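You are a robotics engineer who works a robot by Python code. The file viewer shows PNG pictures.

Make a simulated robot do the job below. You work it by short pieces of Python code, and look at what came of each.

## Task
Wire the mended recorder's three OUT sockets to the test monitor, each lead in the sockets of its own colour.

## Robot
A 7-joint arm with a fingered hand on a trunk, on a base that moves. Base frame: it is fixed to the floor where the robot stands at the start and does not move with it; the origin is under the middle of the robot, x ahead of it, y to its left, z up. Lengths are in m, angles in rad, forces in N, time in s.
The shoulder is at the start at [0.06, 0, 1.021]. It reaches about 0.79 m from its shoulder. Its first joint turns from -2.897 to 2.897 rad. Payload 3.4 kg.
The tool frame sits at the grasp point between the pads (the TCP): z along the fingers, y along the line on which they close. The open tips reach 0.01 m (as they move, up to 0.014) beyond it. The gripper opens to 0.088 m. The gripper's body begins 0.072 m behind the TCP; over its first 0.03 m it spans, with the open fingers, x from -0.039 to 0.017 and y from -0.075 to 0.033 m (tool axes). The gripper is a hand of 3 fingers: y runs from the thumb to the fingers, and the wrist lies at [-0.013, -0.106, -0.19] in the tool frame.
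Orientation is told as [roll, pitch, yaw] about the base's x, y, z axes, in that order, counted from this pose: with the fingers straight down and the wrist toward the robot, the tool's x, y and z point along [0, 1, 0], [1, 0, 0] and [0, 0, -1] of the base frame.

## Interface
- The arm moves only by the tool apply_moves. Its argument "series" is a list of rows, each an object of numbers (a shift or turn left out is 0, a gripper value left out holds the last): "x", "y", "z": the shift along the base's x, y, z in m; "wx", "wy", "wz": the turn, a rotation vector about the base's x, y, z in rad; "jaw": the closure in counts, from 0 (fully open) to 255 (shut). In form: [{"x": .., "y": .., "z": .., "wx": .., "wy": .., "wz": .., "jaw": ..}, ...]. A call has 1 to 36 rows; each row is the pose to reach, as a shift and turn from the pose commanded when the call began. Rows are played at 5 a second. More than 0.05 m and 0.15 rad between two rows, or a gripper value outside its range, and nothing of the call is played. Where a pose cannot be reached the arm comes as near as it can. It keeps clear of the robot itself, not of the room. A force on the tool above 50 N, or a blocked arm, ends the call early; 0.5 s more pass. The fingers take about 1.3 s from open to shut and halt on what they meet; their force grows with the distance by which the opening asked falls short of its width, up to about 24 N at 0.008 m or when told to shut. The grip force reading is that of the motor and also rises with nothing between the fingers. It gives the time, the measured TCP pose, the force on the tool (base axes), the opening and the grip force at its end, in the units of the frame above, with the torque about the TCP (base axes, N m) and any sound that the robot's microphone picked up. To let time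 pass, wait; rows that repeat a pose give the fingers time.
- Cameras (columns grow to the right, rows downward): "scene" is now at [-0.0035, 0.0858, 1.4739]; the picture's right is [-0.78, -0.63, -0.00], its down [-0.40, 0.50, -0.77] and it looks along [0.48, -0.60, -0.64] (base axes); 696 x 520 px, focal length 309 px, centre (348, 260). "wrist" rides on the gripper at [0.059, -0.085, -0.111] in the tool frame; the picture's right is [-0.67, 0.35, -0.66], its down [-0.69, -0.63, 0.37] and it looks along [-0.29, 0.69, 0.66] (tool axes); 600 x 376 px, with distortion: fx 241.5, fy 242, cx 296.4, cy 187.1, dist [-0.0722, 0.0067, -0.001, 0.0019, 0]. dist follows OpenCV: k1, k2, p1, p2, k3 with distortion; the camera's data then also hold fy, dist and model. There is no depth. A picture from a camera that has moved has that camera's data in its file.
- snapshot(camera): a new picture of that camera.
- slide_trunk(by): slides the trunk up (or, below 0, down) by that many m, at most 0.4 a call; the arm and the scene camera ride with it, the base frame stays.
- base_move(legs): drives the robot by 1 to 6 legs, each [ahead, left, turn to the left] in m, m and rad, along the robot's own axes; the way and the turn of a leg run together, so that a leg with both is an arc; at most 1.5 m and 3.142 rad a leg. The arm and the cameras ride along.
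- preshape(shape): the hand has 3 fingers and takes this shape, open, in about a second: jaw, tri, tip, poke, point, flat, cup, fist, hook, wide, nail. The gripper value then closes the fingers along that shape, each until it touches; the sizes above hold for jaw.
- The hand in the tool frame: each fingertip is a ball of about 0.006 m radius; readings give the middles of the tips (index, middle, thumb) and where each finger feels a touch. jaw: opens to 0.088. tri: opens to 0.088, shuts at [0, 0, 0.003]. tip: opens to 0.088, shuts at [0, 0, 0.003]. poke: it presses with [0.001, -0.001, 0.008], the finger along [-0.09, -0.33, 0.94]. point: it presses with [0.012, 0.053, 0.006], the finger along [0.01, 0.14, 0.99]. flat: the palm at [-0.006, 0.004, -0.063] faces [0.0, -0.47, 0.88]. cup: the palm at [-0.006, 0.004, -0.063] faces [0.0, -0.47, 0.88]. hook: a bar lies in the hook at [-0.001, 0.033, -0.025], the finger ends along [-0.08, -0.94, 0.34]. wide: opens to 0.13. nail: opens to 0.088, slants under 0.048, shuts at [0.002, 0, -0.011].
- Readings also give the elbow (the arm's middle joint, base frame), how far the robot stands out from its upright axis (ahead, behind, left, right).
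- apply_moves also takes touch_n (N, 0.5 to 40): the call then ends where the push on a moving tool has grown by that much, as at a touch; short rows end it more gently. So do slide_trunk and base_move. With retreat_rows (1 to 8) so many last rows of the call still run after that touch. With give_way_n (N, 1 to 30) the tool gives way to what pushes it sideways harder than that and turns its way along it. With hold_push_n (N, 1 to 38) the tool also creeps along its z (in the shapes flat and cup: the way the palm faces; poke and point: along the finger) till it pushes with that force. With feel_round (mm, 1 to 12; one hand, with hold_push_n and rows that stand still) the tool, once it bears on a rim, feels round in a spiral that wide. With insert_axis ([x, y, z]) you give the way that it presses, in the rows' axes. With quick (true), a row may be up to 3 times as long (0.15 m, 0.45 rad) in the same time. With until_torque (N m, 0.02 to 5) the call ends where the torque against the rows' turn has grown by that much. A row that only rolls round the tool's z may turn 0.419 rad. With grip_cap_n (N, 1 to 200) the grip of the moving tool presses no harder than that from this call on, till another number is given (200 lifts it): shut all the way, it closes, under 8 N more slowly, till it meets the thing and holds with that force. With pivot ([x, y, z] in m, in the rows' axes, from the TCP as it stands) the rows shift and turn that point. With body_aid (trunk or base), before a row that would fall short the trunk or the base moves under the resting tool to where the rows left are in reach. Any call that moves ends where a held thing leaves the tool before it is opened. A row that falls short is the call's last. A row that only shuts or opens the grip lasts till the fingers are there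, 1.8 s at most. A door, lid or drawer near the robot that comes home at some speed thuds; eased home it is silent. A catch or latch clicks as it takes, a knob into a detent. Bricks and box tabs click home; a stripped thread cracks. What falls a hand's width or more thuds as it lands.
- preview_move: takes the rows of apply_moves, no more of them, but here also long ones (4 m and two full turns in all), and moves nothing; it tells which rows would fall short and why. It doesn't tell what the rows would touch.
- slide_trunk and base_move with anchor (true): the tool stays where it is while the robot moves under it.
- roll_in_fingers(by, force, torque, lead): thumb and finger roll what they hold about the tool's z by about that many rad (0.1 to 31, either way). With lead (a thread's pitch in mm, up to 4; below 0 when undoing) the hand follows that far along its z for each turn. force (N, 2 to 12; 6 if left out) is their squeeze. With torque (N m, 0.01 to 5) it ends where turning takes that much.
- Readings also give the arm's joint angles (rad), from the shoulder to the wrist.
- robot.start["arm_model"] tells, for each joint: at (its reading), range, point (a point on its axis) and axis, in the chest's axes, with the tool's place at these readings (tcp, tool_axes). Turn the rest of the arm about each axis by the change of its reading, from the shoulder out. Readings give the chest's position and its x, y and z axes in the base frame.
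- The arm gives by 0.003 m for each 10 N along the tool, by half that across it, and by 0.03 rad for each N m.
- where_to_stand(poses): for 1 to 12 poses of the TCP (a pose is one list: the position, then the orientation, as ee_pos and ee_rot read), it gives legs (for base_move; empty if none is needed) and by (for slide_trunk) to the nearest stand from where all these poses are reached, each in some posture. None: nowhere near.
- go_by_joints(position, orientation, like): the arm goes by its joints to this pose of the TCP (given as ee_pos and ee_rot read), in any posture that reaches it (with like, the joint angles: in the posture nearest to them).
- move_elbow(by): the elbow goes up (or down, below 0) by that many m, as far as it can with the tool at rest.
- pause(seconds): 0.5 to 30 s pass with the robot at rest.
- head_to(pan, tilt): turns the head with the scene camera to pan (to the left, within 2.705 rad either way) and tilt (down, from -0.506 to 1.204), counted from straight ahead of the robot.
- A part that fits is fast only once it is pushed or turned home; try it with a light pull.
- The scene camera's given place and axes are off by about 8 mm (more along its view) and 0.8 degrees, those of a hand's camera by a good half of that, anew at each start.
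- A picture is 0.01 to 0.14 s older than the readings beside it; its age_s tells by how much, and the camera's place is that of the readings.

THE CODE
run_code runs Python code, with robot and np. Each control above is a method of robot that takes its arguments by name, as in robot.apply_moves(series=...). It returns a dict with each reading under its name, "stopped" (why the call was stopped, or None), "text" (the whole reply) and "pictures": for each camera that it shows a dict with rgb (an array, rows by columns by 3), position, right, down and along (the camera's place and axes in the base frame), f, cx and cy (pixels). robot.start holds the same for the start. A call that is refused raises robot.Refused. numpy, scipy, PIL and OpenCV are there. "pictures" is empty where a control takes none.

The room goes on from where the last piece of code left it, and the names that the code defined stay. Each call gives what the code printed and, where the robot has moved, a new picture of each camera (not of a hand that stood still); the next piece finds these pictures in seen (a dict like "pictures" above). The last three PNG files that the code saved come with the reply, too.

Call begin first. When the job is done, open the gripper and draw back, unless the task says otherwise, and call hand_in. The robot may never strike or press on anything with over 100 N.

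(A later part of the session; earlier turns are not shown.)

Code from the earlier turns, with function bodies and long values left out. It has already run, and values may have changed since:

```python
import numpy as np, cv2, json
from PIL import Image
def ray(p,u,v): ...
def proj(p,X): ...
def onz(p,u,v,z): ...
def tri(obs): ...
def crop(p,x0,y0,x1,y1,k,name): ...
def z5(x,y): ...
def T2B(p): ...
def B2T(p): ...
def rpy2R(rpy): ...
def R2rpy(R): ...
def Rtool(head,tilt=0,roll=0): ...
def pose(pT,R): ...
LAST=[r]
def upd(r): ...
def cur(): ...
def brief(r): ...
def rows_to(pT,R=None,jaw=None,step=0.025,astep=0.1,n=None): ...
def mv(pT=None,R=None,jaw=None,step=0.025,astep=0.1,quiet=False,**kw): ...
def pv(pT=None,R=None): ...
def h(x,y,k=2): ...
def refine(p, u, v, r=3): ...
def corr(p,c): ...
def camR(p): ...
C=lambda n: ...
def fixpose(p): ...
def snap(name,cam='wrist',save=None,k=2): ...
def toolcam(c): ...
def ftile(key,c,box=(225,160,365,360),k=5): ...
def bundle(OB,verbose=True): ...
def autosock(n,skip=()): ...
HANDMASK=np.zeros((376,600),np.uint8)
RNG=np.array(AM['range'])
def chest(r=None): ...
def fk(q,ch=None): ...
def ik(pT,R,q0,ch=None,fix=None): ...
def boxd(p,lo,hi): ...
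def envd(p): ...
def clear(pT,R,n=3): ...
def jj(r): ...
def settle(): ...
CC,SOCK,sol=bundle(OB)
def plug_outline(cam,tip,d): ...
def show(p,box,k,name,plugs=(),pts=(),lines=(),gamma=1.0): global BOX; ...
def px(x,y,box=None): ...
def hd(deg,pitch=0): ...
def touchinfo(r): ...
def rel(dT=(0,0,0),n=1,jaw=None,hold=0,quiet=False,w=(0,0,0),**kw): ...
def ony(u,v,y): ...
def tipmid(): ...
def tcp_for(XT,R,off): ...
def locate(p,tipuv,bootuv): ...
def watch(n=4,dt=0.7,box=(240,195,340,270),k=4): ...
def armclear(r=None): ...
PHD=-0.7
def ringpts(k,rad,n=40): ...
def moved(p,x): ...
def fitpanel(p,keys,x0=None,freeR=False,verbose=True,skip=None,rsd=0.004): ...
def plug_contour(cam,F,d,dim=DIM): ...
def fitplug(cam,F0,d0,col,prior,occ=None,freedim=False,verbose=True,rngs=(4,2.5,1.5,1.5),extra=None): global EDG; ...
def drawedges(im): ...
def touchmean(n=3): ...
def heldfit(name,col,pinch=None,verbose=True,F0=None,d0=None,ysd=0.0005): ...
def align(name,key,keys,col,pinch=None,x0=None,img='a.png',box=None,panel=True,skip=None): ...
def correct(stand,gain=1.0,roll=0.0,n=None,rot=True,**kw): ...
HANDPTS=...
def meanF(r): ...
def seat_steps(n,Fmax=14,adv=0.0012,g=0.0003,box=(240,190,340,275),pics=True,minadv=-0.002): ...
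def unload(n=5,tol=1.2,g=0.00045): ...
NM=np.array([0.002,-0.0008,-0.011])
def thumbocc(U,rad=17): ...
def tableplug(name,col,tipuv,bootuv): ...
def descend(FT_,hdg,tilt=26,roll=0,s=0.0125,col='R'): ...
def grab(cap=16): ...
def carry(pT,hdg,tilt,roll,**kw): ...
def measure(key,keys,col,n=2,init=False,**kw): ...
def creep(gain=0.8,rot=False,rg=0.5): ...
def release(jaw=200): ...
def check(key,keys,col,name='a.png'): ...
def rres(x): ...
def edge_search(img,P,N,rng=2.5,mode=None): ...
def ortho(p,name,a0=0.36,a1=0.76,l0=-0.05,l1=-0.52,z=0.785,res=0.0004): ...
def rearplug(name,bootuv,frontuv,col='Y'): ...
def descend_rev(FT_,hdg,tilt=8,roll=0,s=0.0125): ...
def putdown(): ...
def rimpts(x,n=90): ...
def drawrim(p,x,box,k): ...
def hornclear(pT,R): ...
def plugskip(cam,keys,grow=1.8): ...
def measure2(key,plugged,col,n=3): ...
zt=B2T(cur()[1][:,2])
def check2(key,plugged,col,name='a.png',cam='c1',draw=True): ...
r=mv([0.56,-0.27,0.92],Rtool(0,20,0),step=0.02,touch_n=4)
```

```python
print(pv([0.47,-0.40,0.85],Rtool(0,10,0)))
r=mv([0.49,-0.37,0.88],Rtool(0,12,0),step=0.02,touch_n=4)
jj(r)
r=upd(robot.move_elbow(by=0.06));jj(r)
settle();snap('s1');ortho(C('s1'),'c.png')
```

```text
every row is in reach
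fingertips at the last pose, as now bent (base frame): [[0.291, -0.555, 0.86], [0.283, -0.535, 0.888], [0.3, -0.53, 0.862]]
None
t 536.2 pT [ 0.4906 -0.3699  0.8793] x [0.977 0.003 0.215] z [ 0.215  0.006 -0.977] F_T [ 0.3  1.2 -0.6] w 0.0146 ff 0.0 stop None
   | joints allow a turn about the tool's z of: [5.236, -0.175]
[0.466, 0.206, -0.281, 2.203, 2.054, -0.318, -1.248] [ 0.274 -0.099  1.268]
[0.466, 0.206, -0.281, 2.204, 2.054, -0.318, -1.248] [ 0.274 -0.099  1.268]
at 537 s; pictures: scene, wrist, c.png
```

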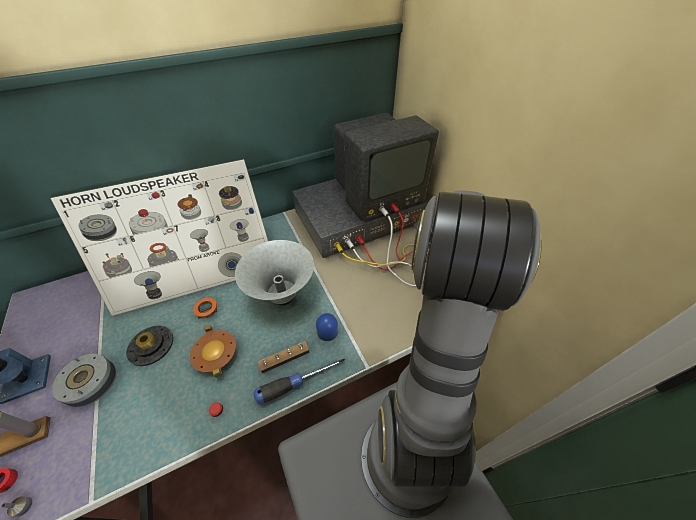

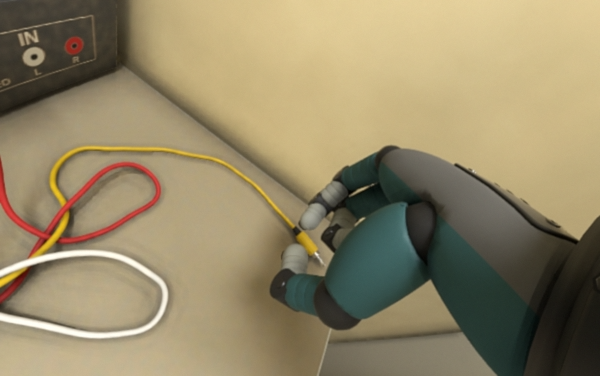

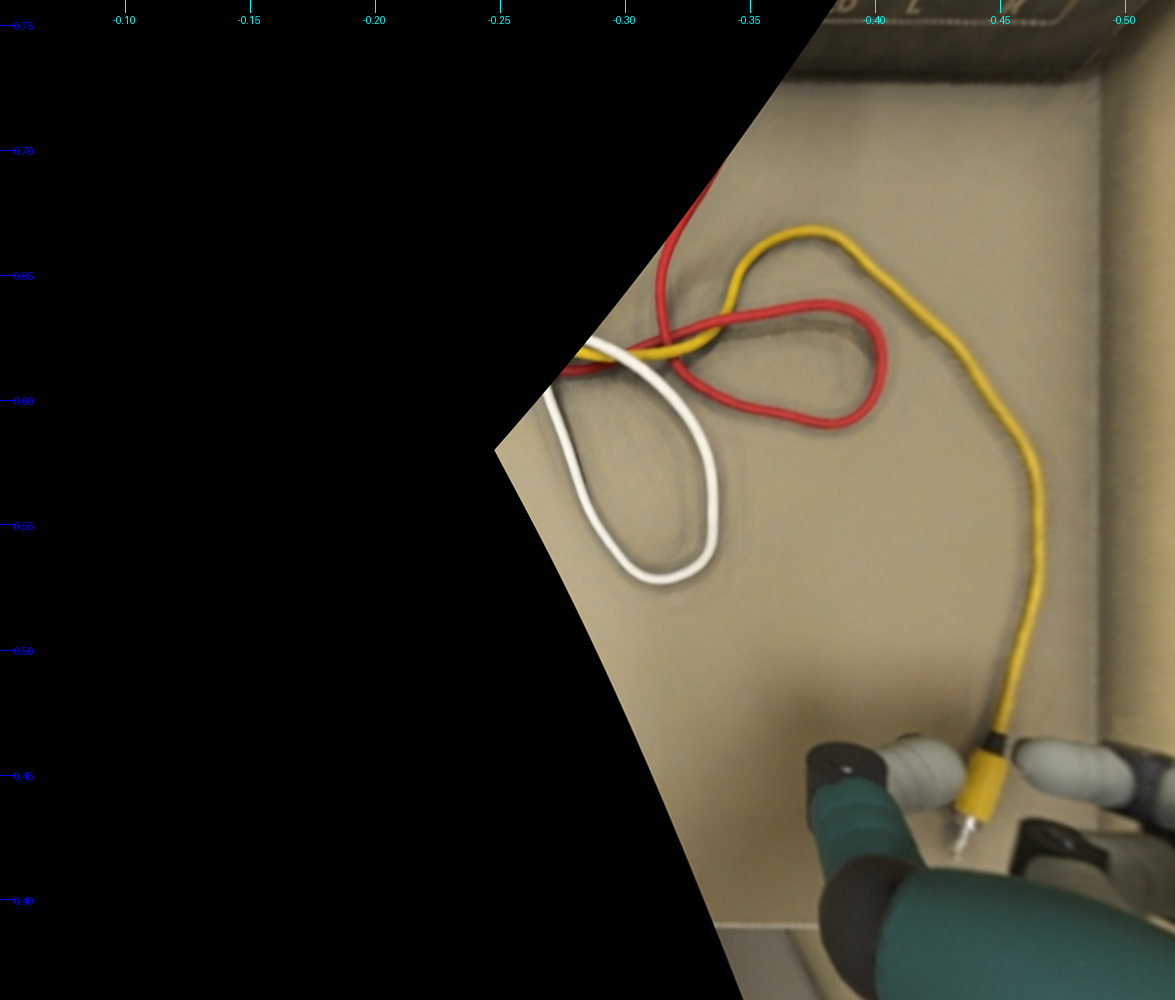

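```python
r=mv([0.455,-0.415,0.835],Rtool(-12,9,-3),jaw=204,step=0.012,touch_n=3)
jj(r)
settle();snap('s1');show(C('s1'),(200,170,380,330),6,'a.png')
print(armclear())
print(r['text'])
```

```text
t 540.8 pT [ 0.4551 -0.4148  0.8357] x [ 0.968 -0.199  0.152] z [ 0.138 -0.082 -0.987] F_T [-1.  -0.2  0. ] w 0.0176 ff 0.1 stop None
   | joints allow a turn about the tool's z of: [5.236, -0.175]
[0.429, 0.421, -0.391, 2.126, 1.878, -0.372, -0.916] [ 0.318 -0.12   1.244]
((0.148, 'wall'), [(0.0482, 8, 'wall')])
t: 540.8
ee_pos: [0.2765, -0.5502, 0.8357]
ee_rot: [0.153, -0.052, -2.148]
force: [-1.0, 0.2, 0.0]
ft_torque: [-0.02, 0.0, 0.0]
width: 0.0176
finger_force: 0.1
shape: nail
fingertips: [[0.002, 0.0148, -0.0097], [-0.0066, -0.003, -0.04], [0.0023, -0.0151, -0.0115]]
joint angles: [0.429, 0.421, -0.391, 2.126, 1.878, -0.372, -0.916]
elbow: [0.2536, -0.2256, 1.244]
joints allow a turn about the tool's z of: [5.236, -0.175]
trunk travel left (down, up): [-0.493, 0.097]
robot x, y, heading: [0.1127, -0.1021, -0.369]
stands out: [0.395, 0.272, 0.257, 0.412]
chest position: [0.1132, -0.0978, 1.0189]
chest axes: [[0.9326, -0.361, 0.0004], [0.361, 0.9326, -0.0001], [-0.0004, 0.0002, 1.0]]
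head pan, tilt: [-0.449, 0.852]
at 541 s; pictures: scene, wrist, a.png
```

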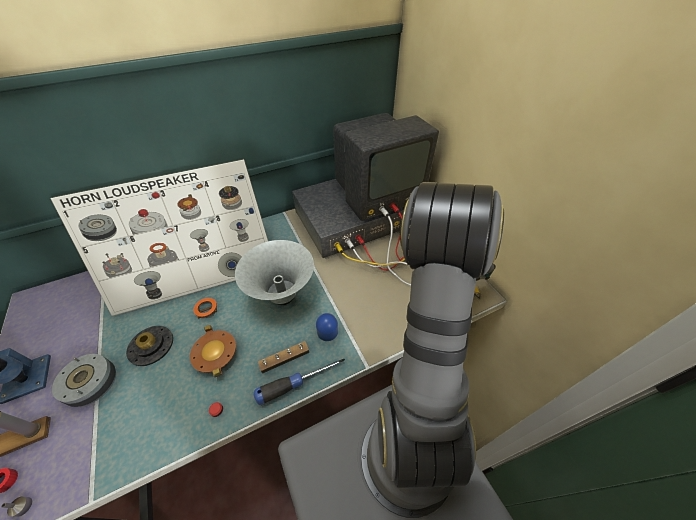

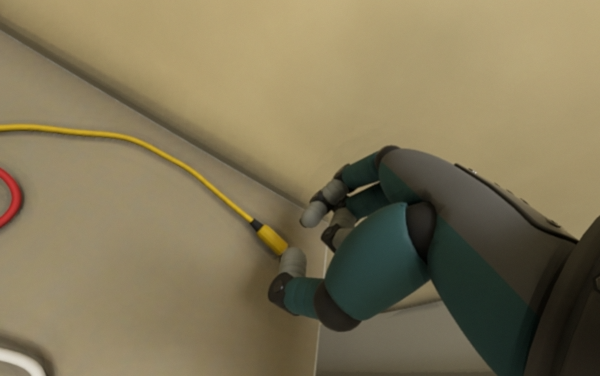

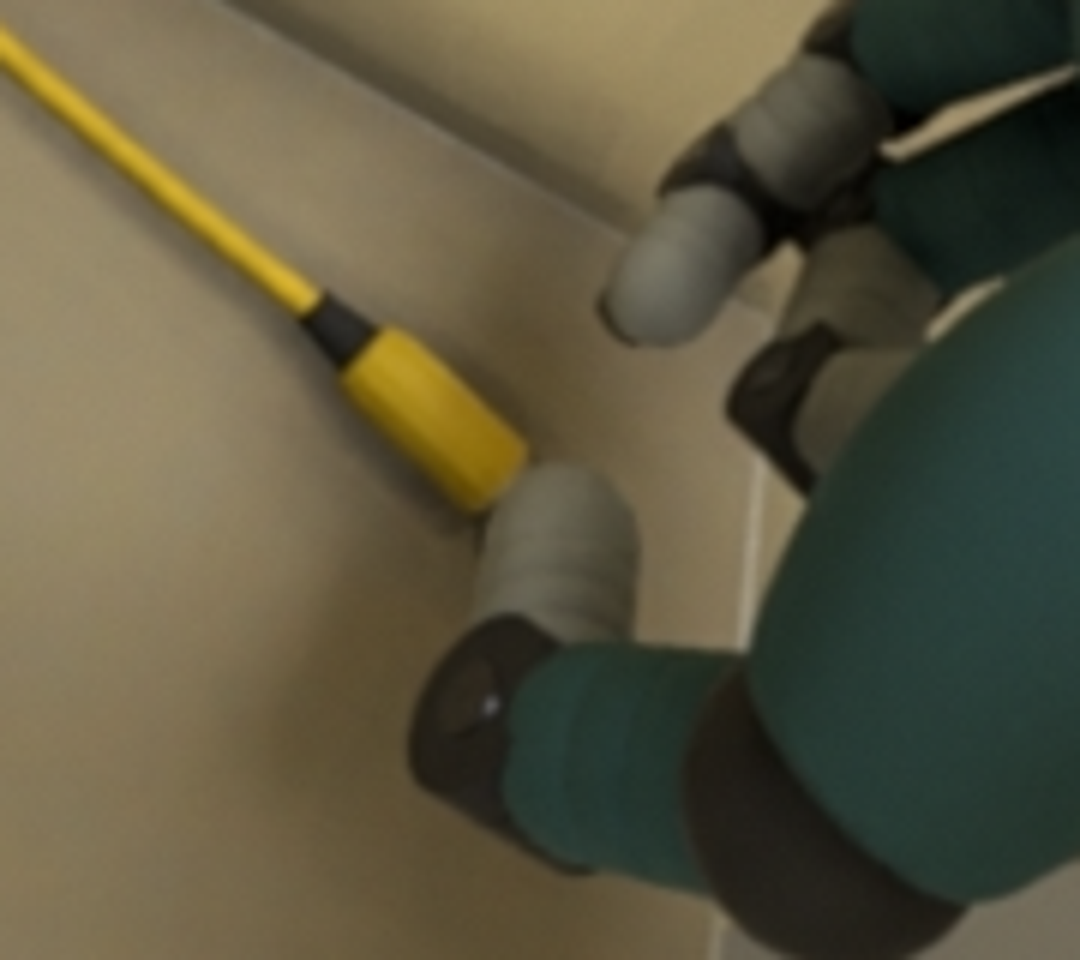

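```python
F2,h2,im=rearplug('s1',px(312,303),px(500,485));im.save('a.png')
g=F2-B2T(hd(h2))*0.0125
for ro in (0,-3,-6):
    Rg=Rtool(h2-180,8,ro);print(ro,clear(tcp_for(g,Rg,NM),Rg,4))
print(HANDPTS)
```

```text
plug F [ 0.2513 -0.564   0.788 ] d [-0.759  0.651  0.   ] ddim [-0.11 -0.  ] rms 0.05 n 43 sd [0.0002 0.0002 0.0001 0.0085 0.0071]
front [ 0.4366 -0.4367  0.788 ] heading 160.35737618225792
0 [(0.0029, 11, 'table'), (0.0072, 10, 'table'), (0.0199, 8, 'wall'), (0.025, 3, 'wall')]
-3 [(0.0012, 11, 'table'), (0.0085, 10, 'table'), (0.0216, 8, 'wall'), (0.026, 10, 'wall')]
-6 [(-0.0006, 11, 'table'), (0.0097, 10, 'table'), (0.0234, 8, 'wall'), (0.0244, 12, 'table')]
[((0.062, -0.092, -0.118), 0.02), ((-0.013, -0.106, -0.19), 0.055), ((-0.013, -0.064, -0.134), 0.04), ((0.005, 0.021, -0.085), 0.013), ((-0.027, 0.021, -0.085), 0.013), ((0.005, -0.06, -0.085), 0.015), ((-0.027, -0.06, -0.085), 0.015), ((-0.011, -0.02, -0.095), 0.028), ((0.007, 0.028, -0.045), 0.009), ((-0.012, 0.022, -0.045), 0.009), ((0.004, 0.024, -0.02), 0.007), ((0.002, -0.034, -0.018), 0.009), ((0.003, -0.04, -0.05), 0.015), ((0.025, -0.08, -0.127), 0.012)]
at 541 s; pictures: a.png
```

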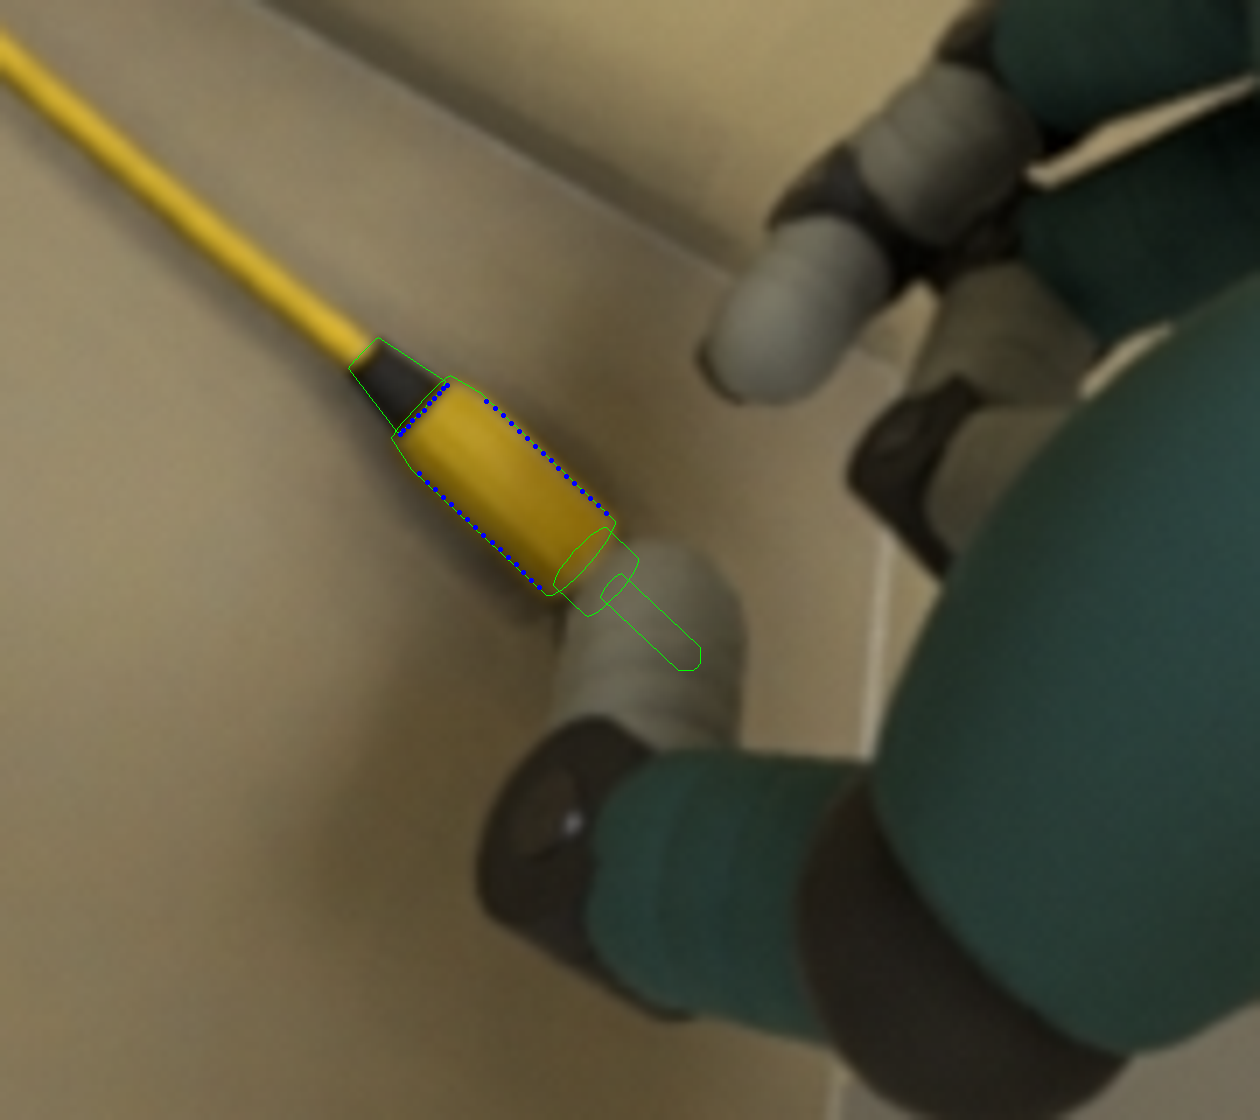

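```python
rel(jaw=198,hold=2,quiet=True)
descend_rev(F2,h2,tilt=8,roll=0)
```

```text
[0.565, 0.592, -0.316, 1.974, 2.054, -0.386, -0.995] [ 0.341 -0.153  1.217]
t 547.8 pT [ 0.4486 -0.4433  0.7777] x [ 0.934 -0.331  0.138] z [ 0.128 -0.052 -0.99 ] F_T [ 0.6 -0.4  0.2] w 0.0197 ff 0.1 stop stopped in row 9: the force on the tool changed by as much as was asked; the commanded pose now lies on the row's line, as far along as the tool got
   | touch: [[0.0019, 0.0142, -0.0053], -, -]
   | joints allow a turn about the tool's z of: [5.061, -0.175]
   | stopped in row 9: the force on the tool changed by as much as was asked; the commanded pose now lies on the row's line, as far along as the tool got
tips [[0.002, 0.0165, -0.0102], [-0.0066, -0.003, -0.04], [0.0019, -0.0164, -0.0123]] touch [[0.0019, 0.0142, -0.0053], None, None] mean None
pinch [ 0.4492 -0.4426  0.7889] target [ 0.4483 -0.4409  0.788 ]
at 548 s; pictures: scene, wrist, a.png
```

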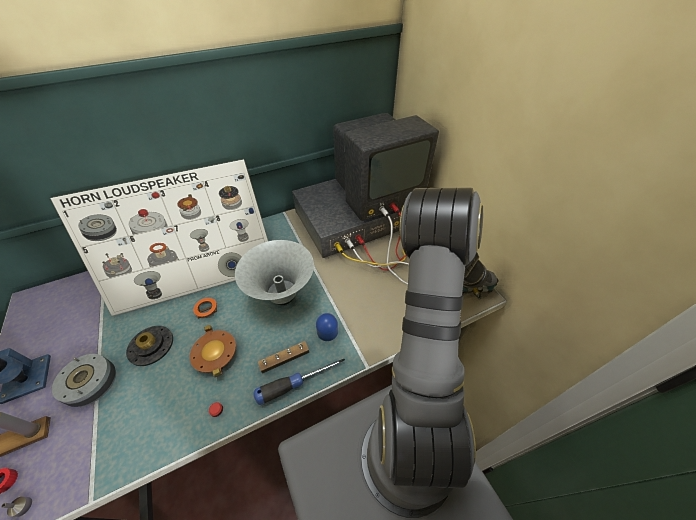

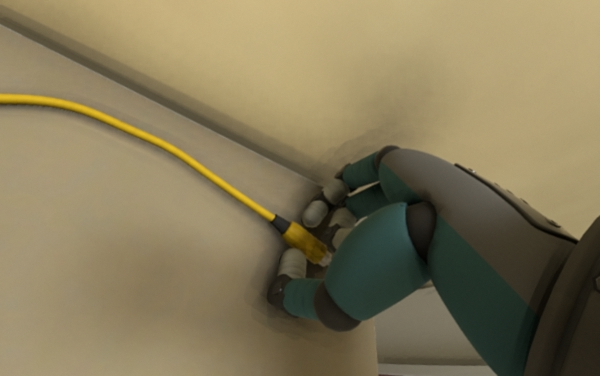

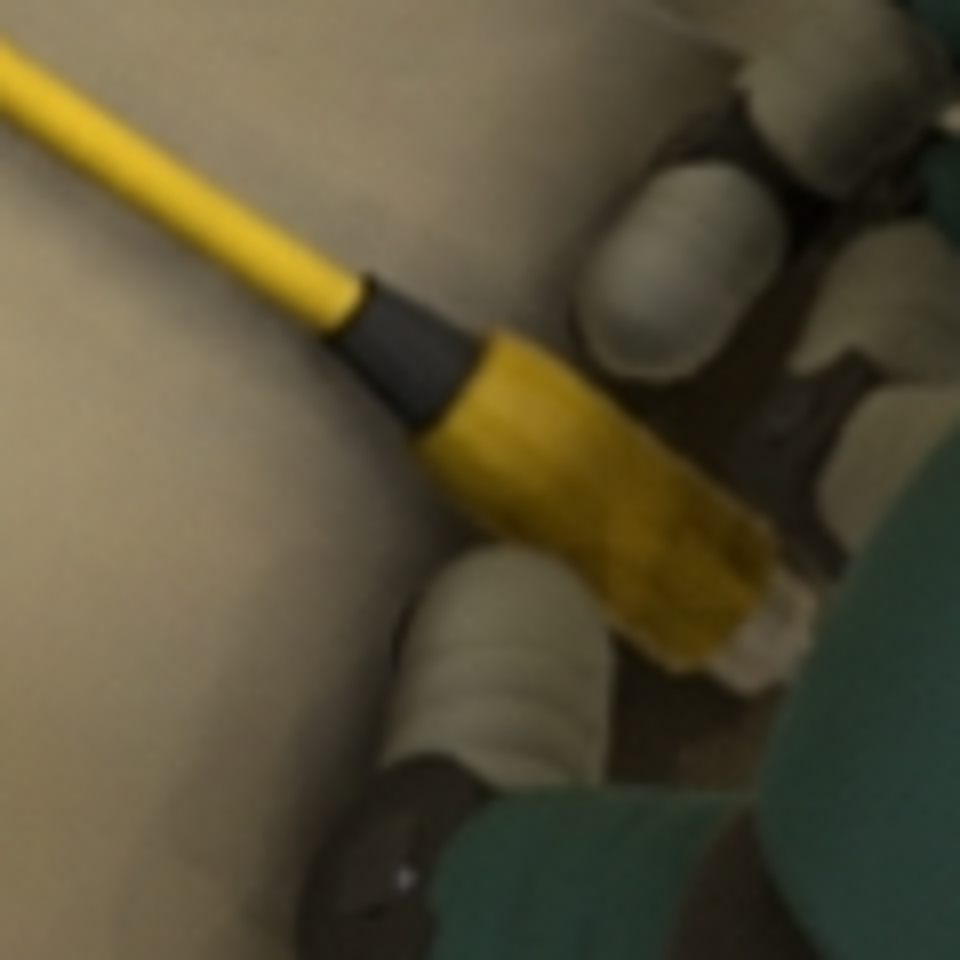

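```python
r=grab()
snap('t');show(C('t'),(230,180,350,300),8,'a.png')
for P,hh in [((0.465,-0.28),90),((0.47,-0.28),75),((0.475,-0.27),60),((0.47,-0.30),70),((0.47,-0.32),60)]:
    Rg=Rtool(hh,26,0);pT=tcp_for(np.array([*P,0.788]),Rg,NM)
    Rr=Rtool(hh-180,8,0);pR=tcp_for(np.array([*P,0.788]),Rr,NM)
    print(P,hh,robot.where_to_stand(poses=[list(pose(pT,Rg)[0])+list(pose(pT,Rg)[1])]).get('text') if isinstance(pose(pT,Rg),tuple) else robot.where_to_stand(poses=[pose(pT,Rg)]).get('text'))
    print('  rev',clear(pR,Rr,4))
```

```text
t 550.0 pT [ 0.4484 -0.4417  0.7778] x [ 0.934 -0.331  0.138] z [ 0.128 -0.052 -0.99 ] F_T [-0.1  0.5  0.5] w 0.0075 ff 16.1 stop None
   | mean force: [-0.35, -0.32, 0.65]
   | touch: [[0.0035, 0.0037, -0.0117], -, [0.002, -0.0069, -0.0134]]
   | joints allow a turn about the tool's z of: [5.061, -0.175]
tips [[0.003, 0.0066, -0.0112], [-0.0068, -0.0034, -0.0456], [0.0027, -0.0112, -0.0135]] touch [[0.0035, 0.0037, -0.0117], None, [0.002, -0.0069, -0.0134]] mean [-0.2 -0.4  0.6]
t 551.4 pT [ 0.4494 -0.4421  0.7885] x [ 0.935 -0.329  0.136] z [ 0.126 -0.05  -0.991] F_T [-0.1 -0.5 -0.5] w 0.0062 ff 16.1 stop None
   | touch: [[0.0026, 0.0042, -0.0115], -, [0.0023, -0.007, -0.0121]]
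   | joints allow a turn about the tool's z of: [5.061, -0.175]
tips [[0.0024, 0.0072, -0.0108], [-0.0068, -0.0017, -0.0487], [0.0027, -0.0112, -0.0135]] touch [[0.0026, 0.0042, -0.0115], None, [0.0023, -0.007, -0.0121]] mean None
(0.465, -0.28) 90 legs: []
by: 0.0
  rev [(0.0029, 11, 'table'), (0.0072, 10, 'table'), (0.0277, 9, 'table'), (0.0288, 12, 'table')]
(0.47, -0.28) 75 legs: []
by: 0.0
  rev [(0.0029, 11, 'table'), (0.0072, 10, 'table'), (0.0277, 9, 'table'), (0.0288, 12, 'table')]
(0.475, -0.27) 60 legs: []
by: 0.0
  rev [(0.0029, 11, 'table'), (0.0072, 10, 'table'), (0.0277, 9, 'table'), (0.0288, 12, 'table')]
(0.47, -0.3) 70 legs: []
by: 0.0
  rev [(0.0029, 11, 'table'), (0.0072, 10, 'table'), (0.0277, 9, 'table'), (0.0288, 12, 'table')]
(0.47, -0.32) 60 legs: []
by: 0.0
  rev [(0.0029, 11, 'table'), (0.0072, 10, 'table'), (0.0277, 9, 'table'), (0.0288, 12, 'table')]
at 551 s; pictures: scene, wrist, a.png
```

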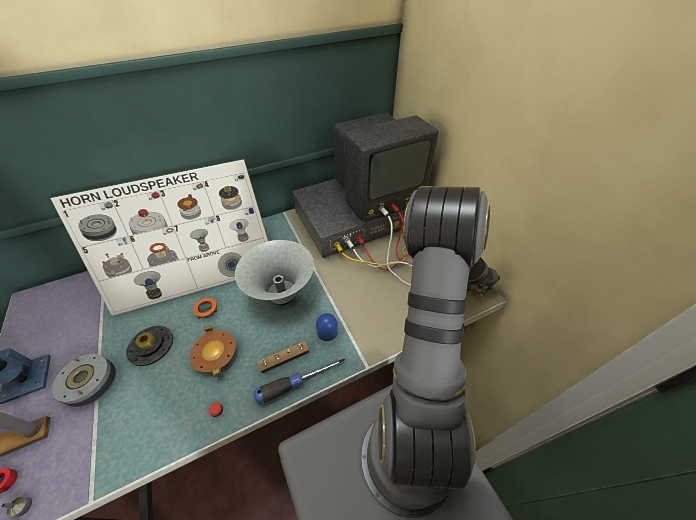

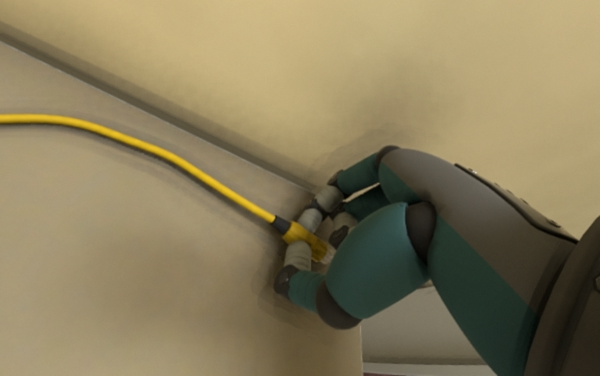

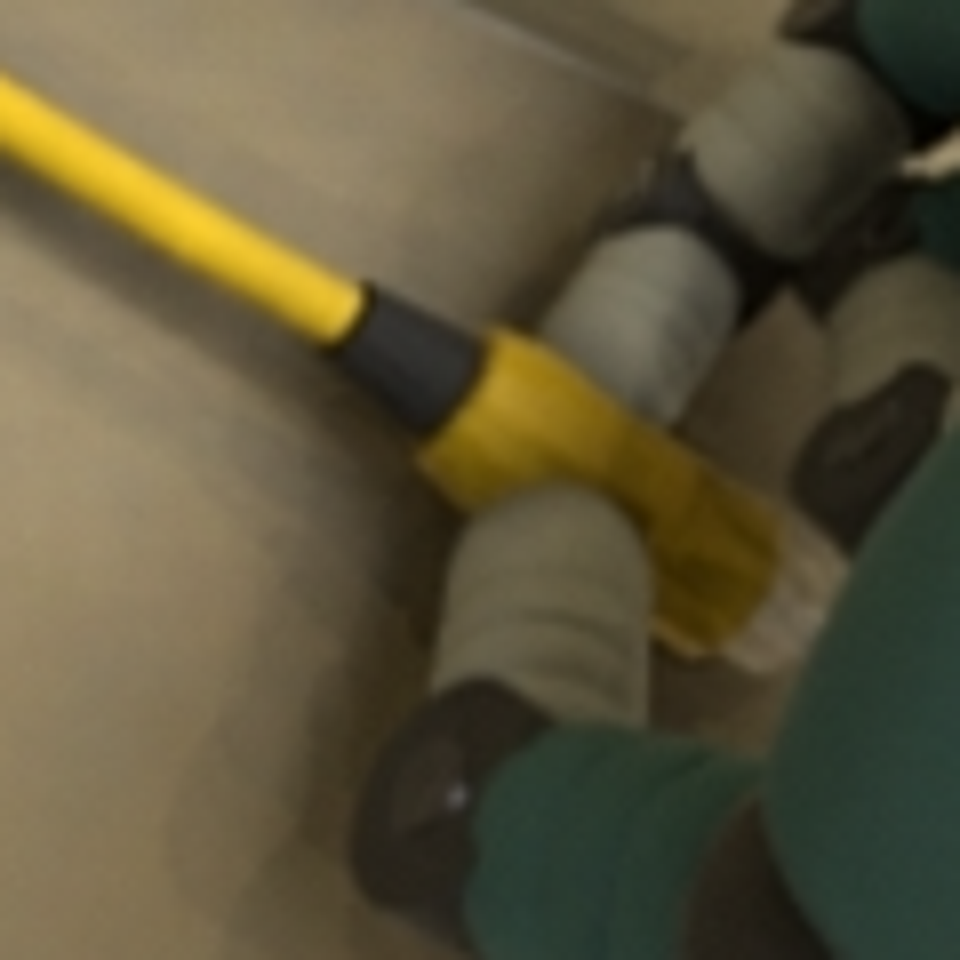

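```python
ims=[]
ims.append(carry([0.452,-0.395,0.81],-35,8,0,touch_n=3))
ims.append(carry([0.458,-0.345,0.81],-62,8,0,touch_n=3))
ims.append(carry([0.466,-0.295,0.81],-90,8,0,touch_n=3))
Image.fromarray(np.hstack(ims)).save('a.png')
ortho(C('t'),'c.png')
```

```text
at [ 0.45  -0.396  0.799] F [ 0.9 -0.7 -1.1] w 0.0059 ff 16.4 [0.421, 0.567, -0.307, 2.014, 2.222, -0.609, -0.806] [ 0.35 -0.13  1.22] ((0.145, 'table'), [(0.0252, 11, 'table')])
at [ 0.458 -0.344  0.799] F [-1.3 -1.  -0.6] w 0.0059 ff 16.4 [0.372, 0.63, -0.216, 1.874, 2.543, -0.983, -0.583] [ 0.37 -0.13  1.21] ((0.141, 'mon'), [(0.0255, 11, 'table')])
at [ 0.464 -0.296  0.798] F [-0.4 -0.3 -0.7] w 0.0058 ff 16.3 [0.504, 0.7, 0.0, 1.726, 2.726, -1.278, -0.222] [ 0.37 -0.15  1.2 ] ((0.104, 'mon'), [(0.0239, 11, 'table')])
at 559 s; pictures: scene, wrist, a.png, c.png
```

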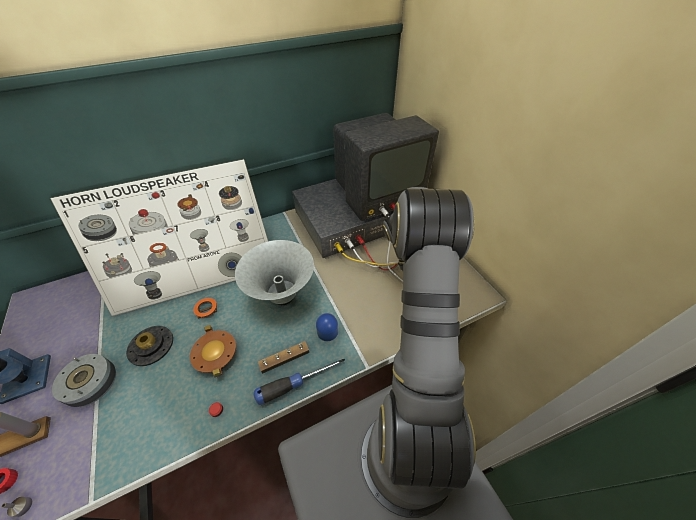

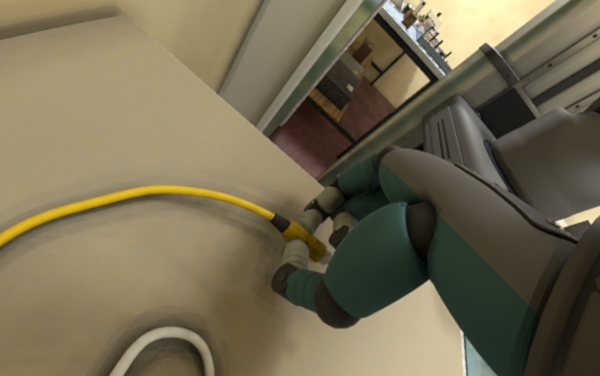

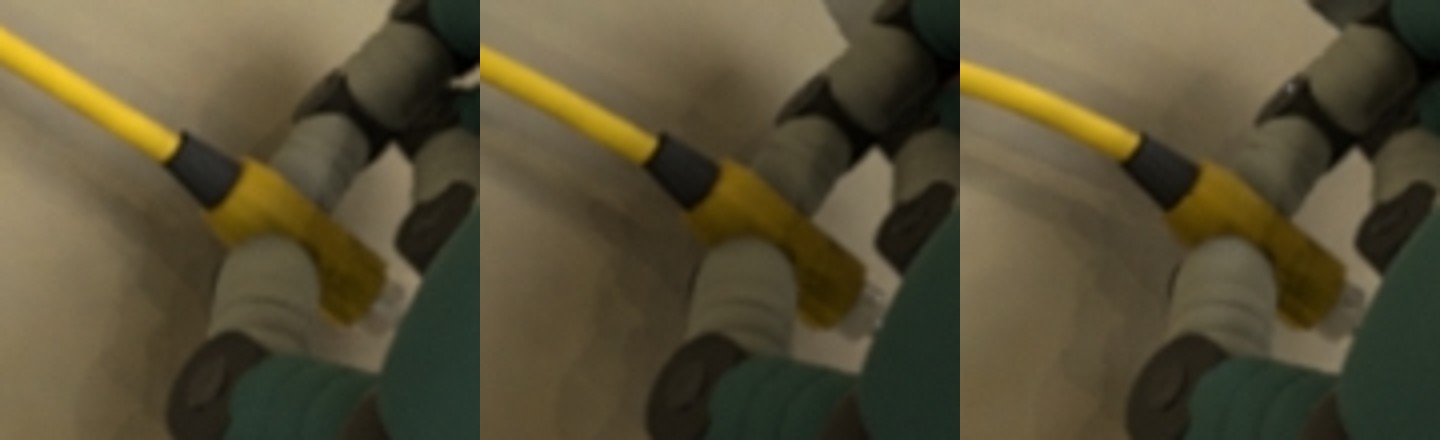

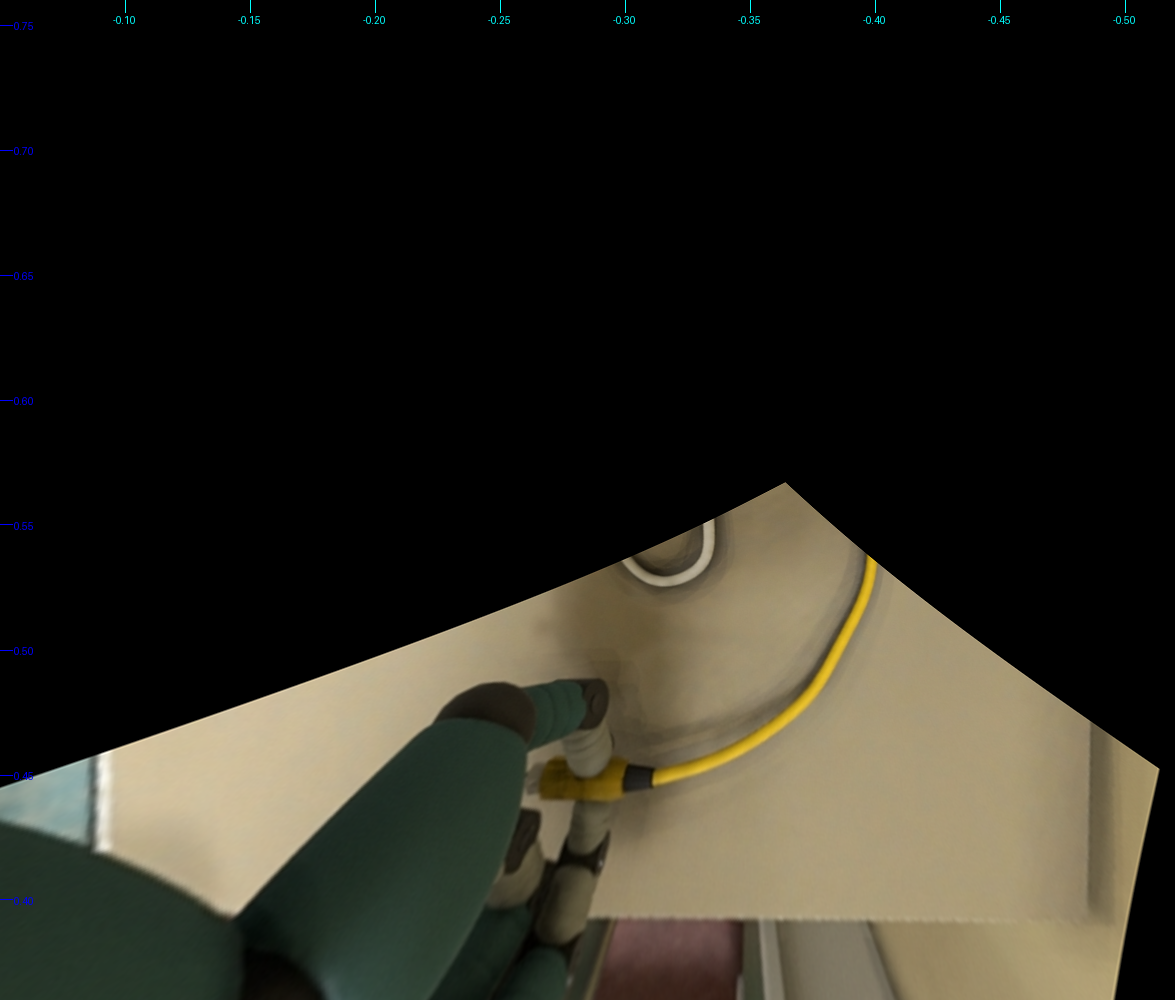

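```python
ims=[]
a=carry([0.476,-0.28,0.803],-102,8,0,touch_n=3)
im=putdown();im.save('a.png')
jj(LAST[0])
snap('t');ortho(C('t'),'c.png')
```

```text
at [ 0.475 -0.28   0.793] F [ 0.3 -0.6  0.5] w 0.0058 ff 15.5 [0.602, 0.775, 0.133, 1.627, 2.766, -1.381, -0.035] [ 0.37 -0.16  1.18] ((0.087, 'mon'), [(0.0191, 11, 'table')])
t 562.9 pT [ 0.4757 -0.2795  0.7769] x [-0.201 -0.97   0.138] z [-0.033 -0.134 -0.99 ] F_T [0.7 0.3 1.7] w 0.0058 ff 16.1 stop stopped in row 10: the force on the tool changed by as much as was asked; the commanded pose now lies on the row's line, as far along as the tool got
   | touch: [[0.0034, 0.0039, -0.0104], -, [0.0006, -0.0072, -0.0125]]
   | joints allow a turn about the tool's z of: [3.142, -6.283]
   | stopped in row 10: the force on the tool changed by as much as was asked; the commanded pose now lies on the row's line, as far along as the tool got
tips [[0.0024, 0.0072, -0.0108], [-0.0068, -0.0017, -0.0487], [0.0016, -0.0107, -0.0126]] touch [[0.0034, 0.0039, -0.0104], None, [0.0006, -0.0072, -0.0125]] mean None
t 565.1 pT [ 0.4749 -0.2783  0.7775] x [-0.201 -0.97   0.138] z [-0.031 -0.134 -0.99 ] F_T [-0.9 -0.5  2. ] w 0.02 ff 0.1 stop None
   | mean force: [-0.19, 0.09, 1.25]
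   | touch: [[0.002, 0.0143, -0.0045], -, [-0.0013, -0.011, -0.0049]]
   | joints allow a turn about the tool's z of: [3.142, -6.283]
tips [[0.0015, 0.0165, -0.0109], [-0.0072, -0.0029, -0.0394], [0.0019, -0.0162, -0.0121]] touch [[0.002, 0.0143, -0.0045], None, [-0.0013, -0.011, -0.0049]] mean [-0.2  0.   1.2]
[0.764, 0.764, 0.346, 1.632, 2.653, -1.45, 0.044] [ 0.355 -0.185  1.185]
at 566 s; pictures: scene, wrist, a.png, c.png
```

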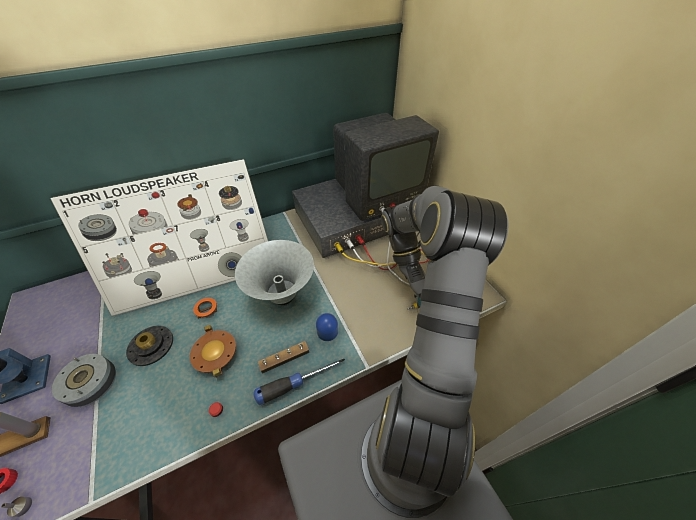

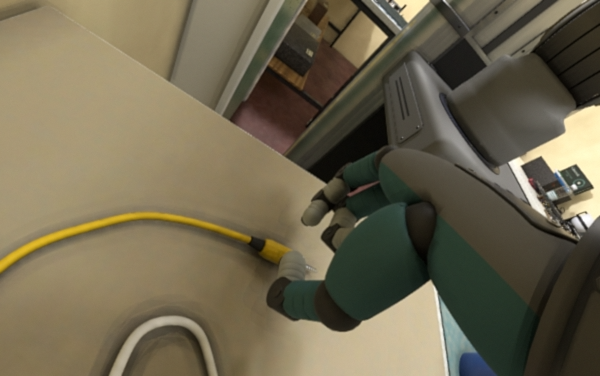

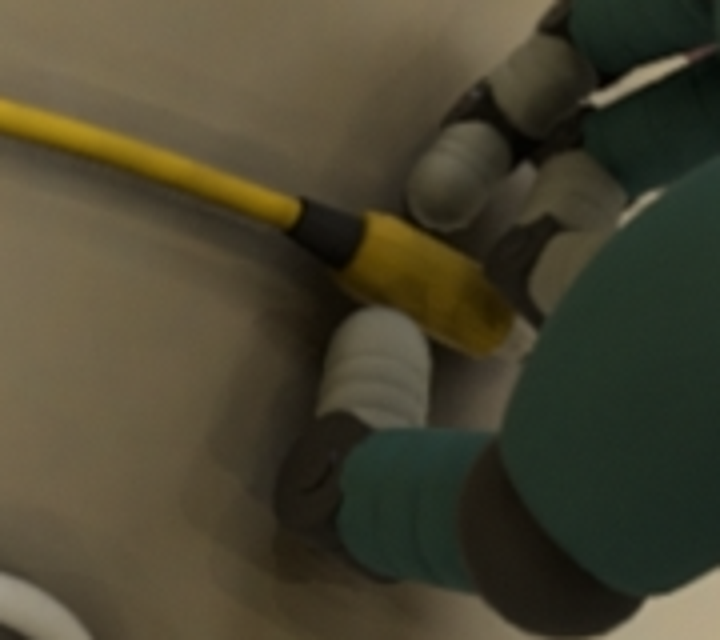

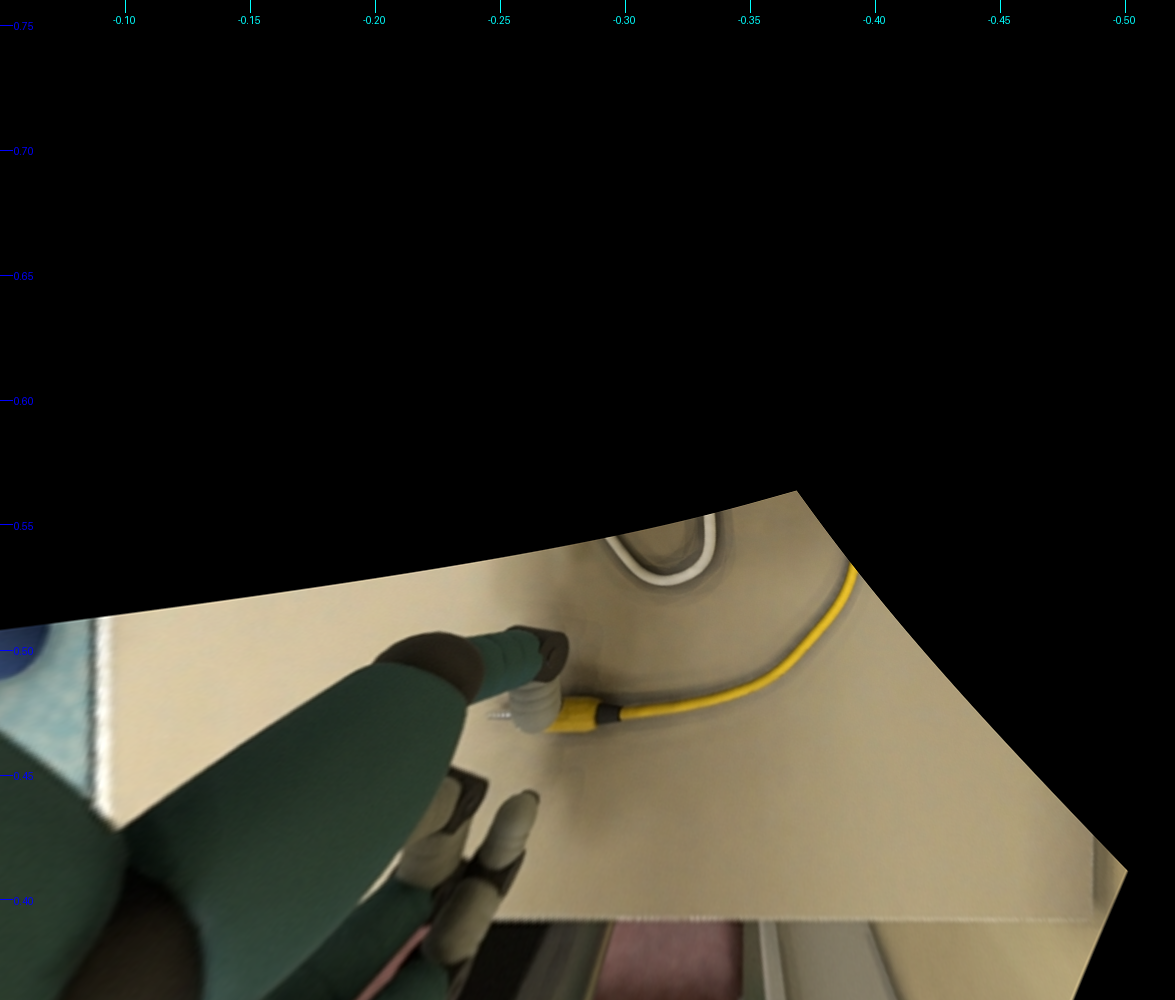

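```python
r=mv([0.476,-0.28,0.88],Rtool(-85,8,0),step=0.015,touch_n=4,quiet=True);jj(r);print(armclear())
r=mv([0.50,-0.26,0.91],Rtool(-40,10,0),step=0.02,quiet=True);jj(r);print(armclear())
r=mv([0.54,-0.25,0.93],Rtool(5,12,0),step=0.02,quiet=True);jj(r);print(armclear())
settle();snap('s1');ortho(C('s1'),'c.png')
q0=np.array(LAST[0]['joint angles'])
Rg=Rtool(88,14,0);pg=[0.535,-0.265,0.93]
q1,e=ik(pg,Rg,np.array([1.18,0.09,0.4,2.16,0.89,0.66,-1.19]));print(q1.round(2),e)
for f in np.linspace(0,1,9):
    q=q0+(q1-q0)*f;p,R,pts=fk(q)
    print(round(f,2),B2T(p).round(3),clear(B2T(p),R,1),B2T(pts[3]).round(2),B2T(pts[5]).round(2))
print(RNG)
```

```text
[0.773, 0.531, 0.407, 1.742, 2.571, -1.513, -0.182] [ 0.323 -0.157  1.229]
((0.096, 'mon'), [(0.0977, 1, 'mon')])
[0.77, 0.239, 0.517, 2.056, 2.307, -1.206, -0.635] [ 0.276 -0.102  1.268]
((0.161, 'mon'), [(0.1231, 0, 'mon')])
[0.834, -0.009, 0.497, 2.257, 2.215, -0.639, -1.227] [ 0.233 -0.058  1.279]
((0.201, 'horn'), [(0.1544, 11, 'table')])
[ 1.22  0.19  0.37  2.03  0.81  0.79 -1.29] 8.51131611787716e-06
0.0 [ 0.541 -0.25   0.928] [(0.1544, 11, 'table')] [ 0.23 -0.06  1.28] [ 0.48 -0.15  1.11]
0.12 [ 0.572 -0.27   0.942] [(0.1484, 10, 'mon')] [ 0.24 -0.07  1.28] [ 0.48 -0.17  1.11]
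0.25 [ 0.595 -0.282  0.954] [(0.1222, 10, 'mon')] [ 0.24 -0.07  1.28] [ 0.48 -0.19  1.11]
0.38 [ 0.611 -0.287  0.961] [(0.1039, 10, 'mon')] [ 0.24 -0.08  1.28] [ 0.47 -0.21  1.11]
0.5 [ 0.617 -0.286  0.964] [(0.0947, 10, 'mon')] [ 0.24 -0.09  1.28] [ 0.47 -0.24  1.11]
0.62 [ 0.613 -0.281  0.961] [(0.0956, 10, 'mon')] [ 0.24 -0.1   1.27] [ 0.46 -0.26  1.11]
0.75 [ 0.598 -0.275  0.953] [(0.1071, 8, 'mon')] [ 0.24 -0.11  1.27] [ 0.45 -0.28  1.11]
0.88 [ 0.572 -0.269  0.942] [(0.1279, 8, 'mon')] [ 0.24 -0.11  1.27] [ 0.44 -0.3   1.11]
1.0 [ 0.535 -0.265  0.93 ] [(0.1222, 1, 'wall')] [ 0.24 -0.12  1.27] [ 0.43 -0.32  1.11]
[[-2.8623  2.8623]
 [-1.4661  2.0595]
 [-2.5656  2.5656]
 [ 0.0349  2.5656]
 [-2.8623  2.8623]
 [-2.0071  2.0071]
 [-3.002   3.002 ]]
at 575 s; pictures: scene, wrist, c.png
```

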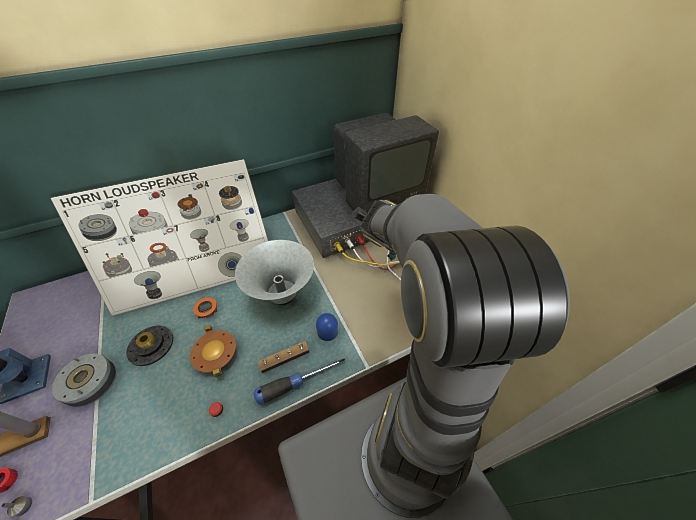

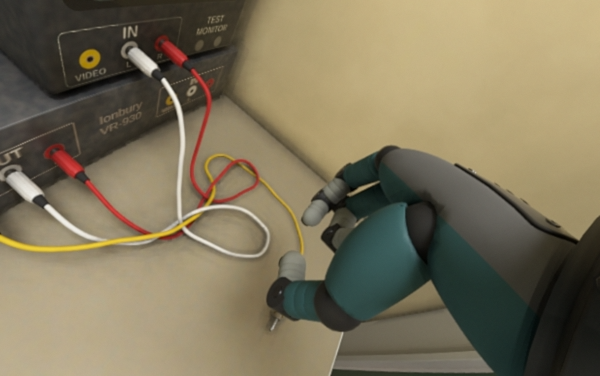

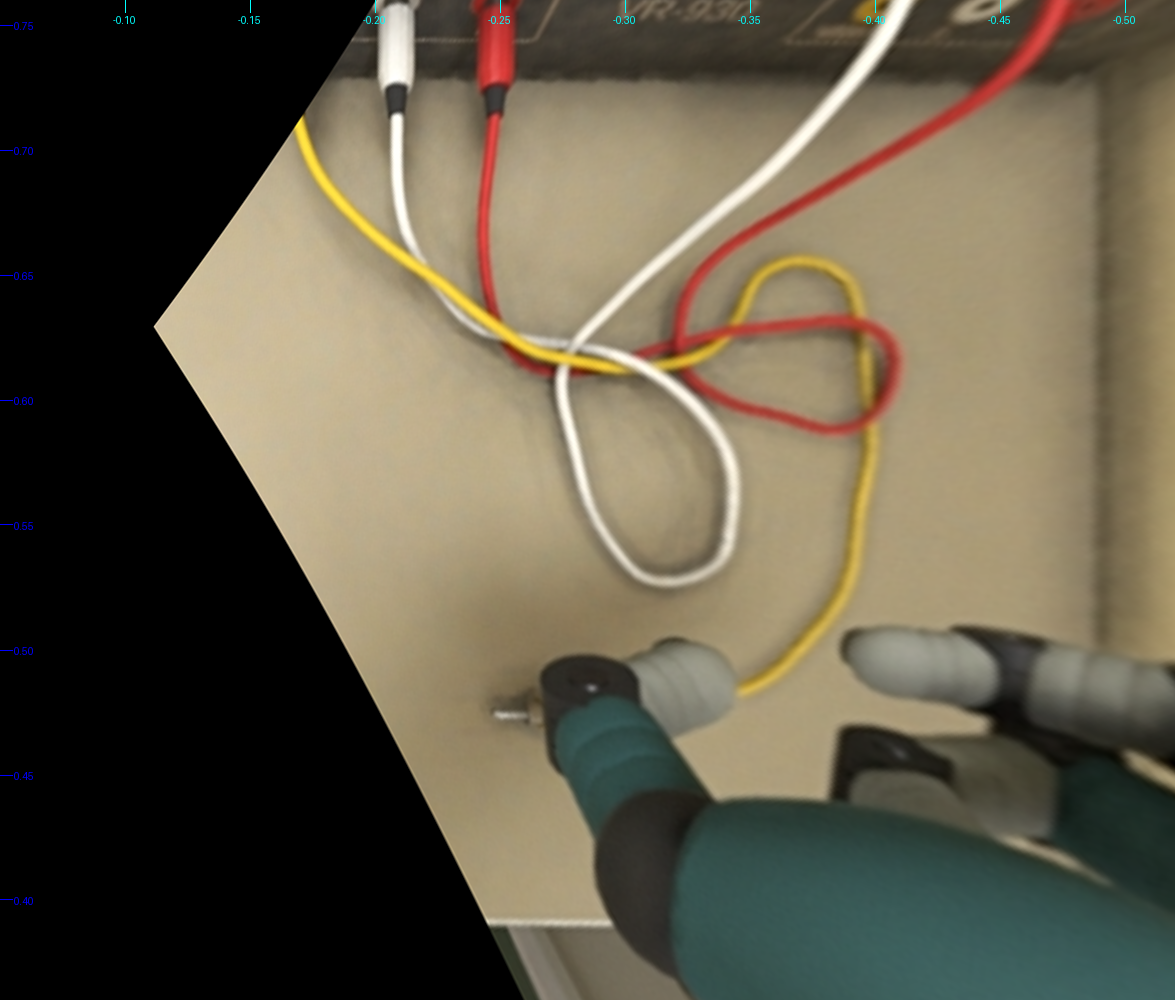

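```python
P=pose(pg,Rg);print(P)
pos,ori=(P[0],P[1]) if isinstance(P,tuple) else (P[:3],P[3:])
r=upd(robot.go_by_joints(position=list(map(float,pos)),orientation=list(map(float,ori)),like=list(map(float,q1))));brief(r);jj(r)
pv([0.487,-0.275,0.835],Rtool(91,22,0))
print(clear([0.474,-0.277,0.79],Rtool(91,26,0),5))
```

```text
[0.40472593600824225, -0.43891561458012884, 0.9299999999999999, 0.24434609527920612, 0.0, -0.40090658503988663]
t 576.8 pT [ 0.5365 -0.2641  0.9311] x [0.035 0.969 0.244] z [ 0.014  0.244 -0.97 ] F_T [-0.2  0.5 -0.8] w 0.0215 ff 0.0 stop None
[1.187, 0.197, 0.344, 2.028, 0.826, 0.792, -1.302] [ 0.24  -0.124  1.27 ]
every row is in reach
fingertips at the last pose, as now bent (base frame): [[0.37, -0.439, 0.844], [0.345, -0.451, 0.868], [0.338, -0.428, 0.846]]
[(0.0151, 11, 'table'), (0.0197, 10, 'table'), (0.0332, 9, 'table'), (0.0383, 12, 'table'), (0.0415, 8, 'table')]
at 577 s; pictures: scene, wrist
```

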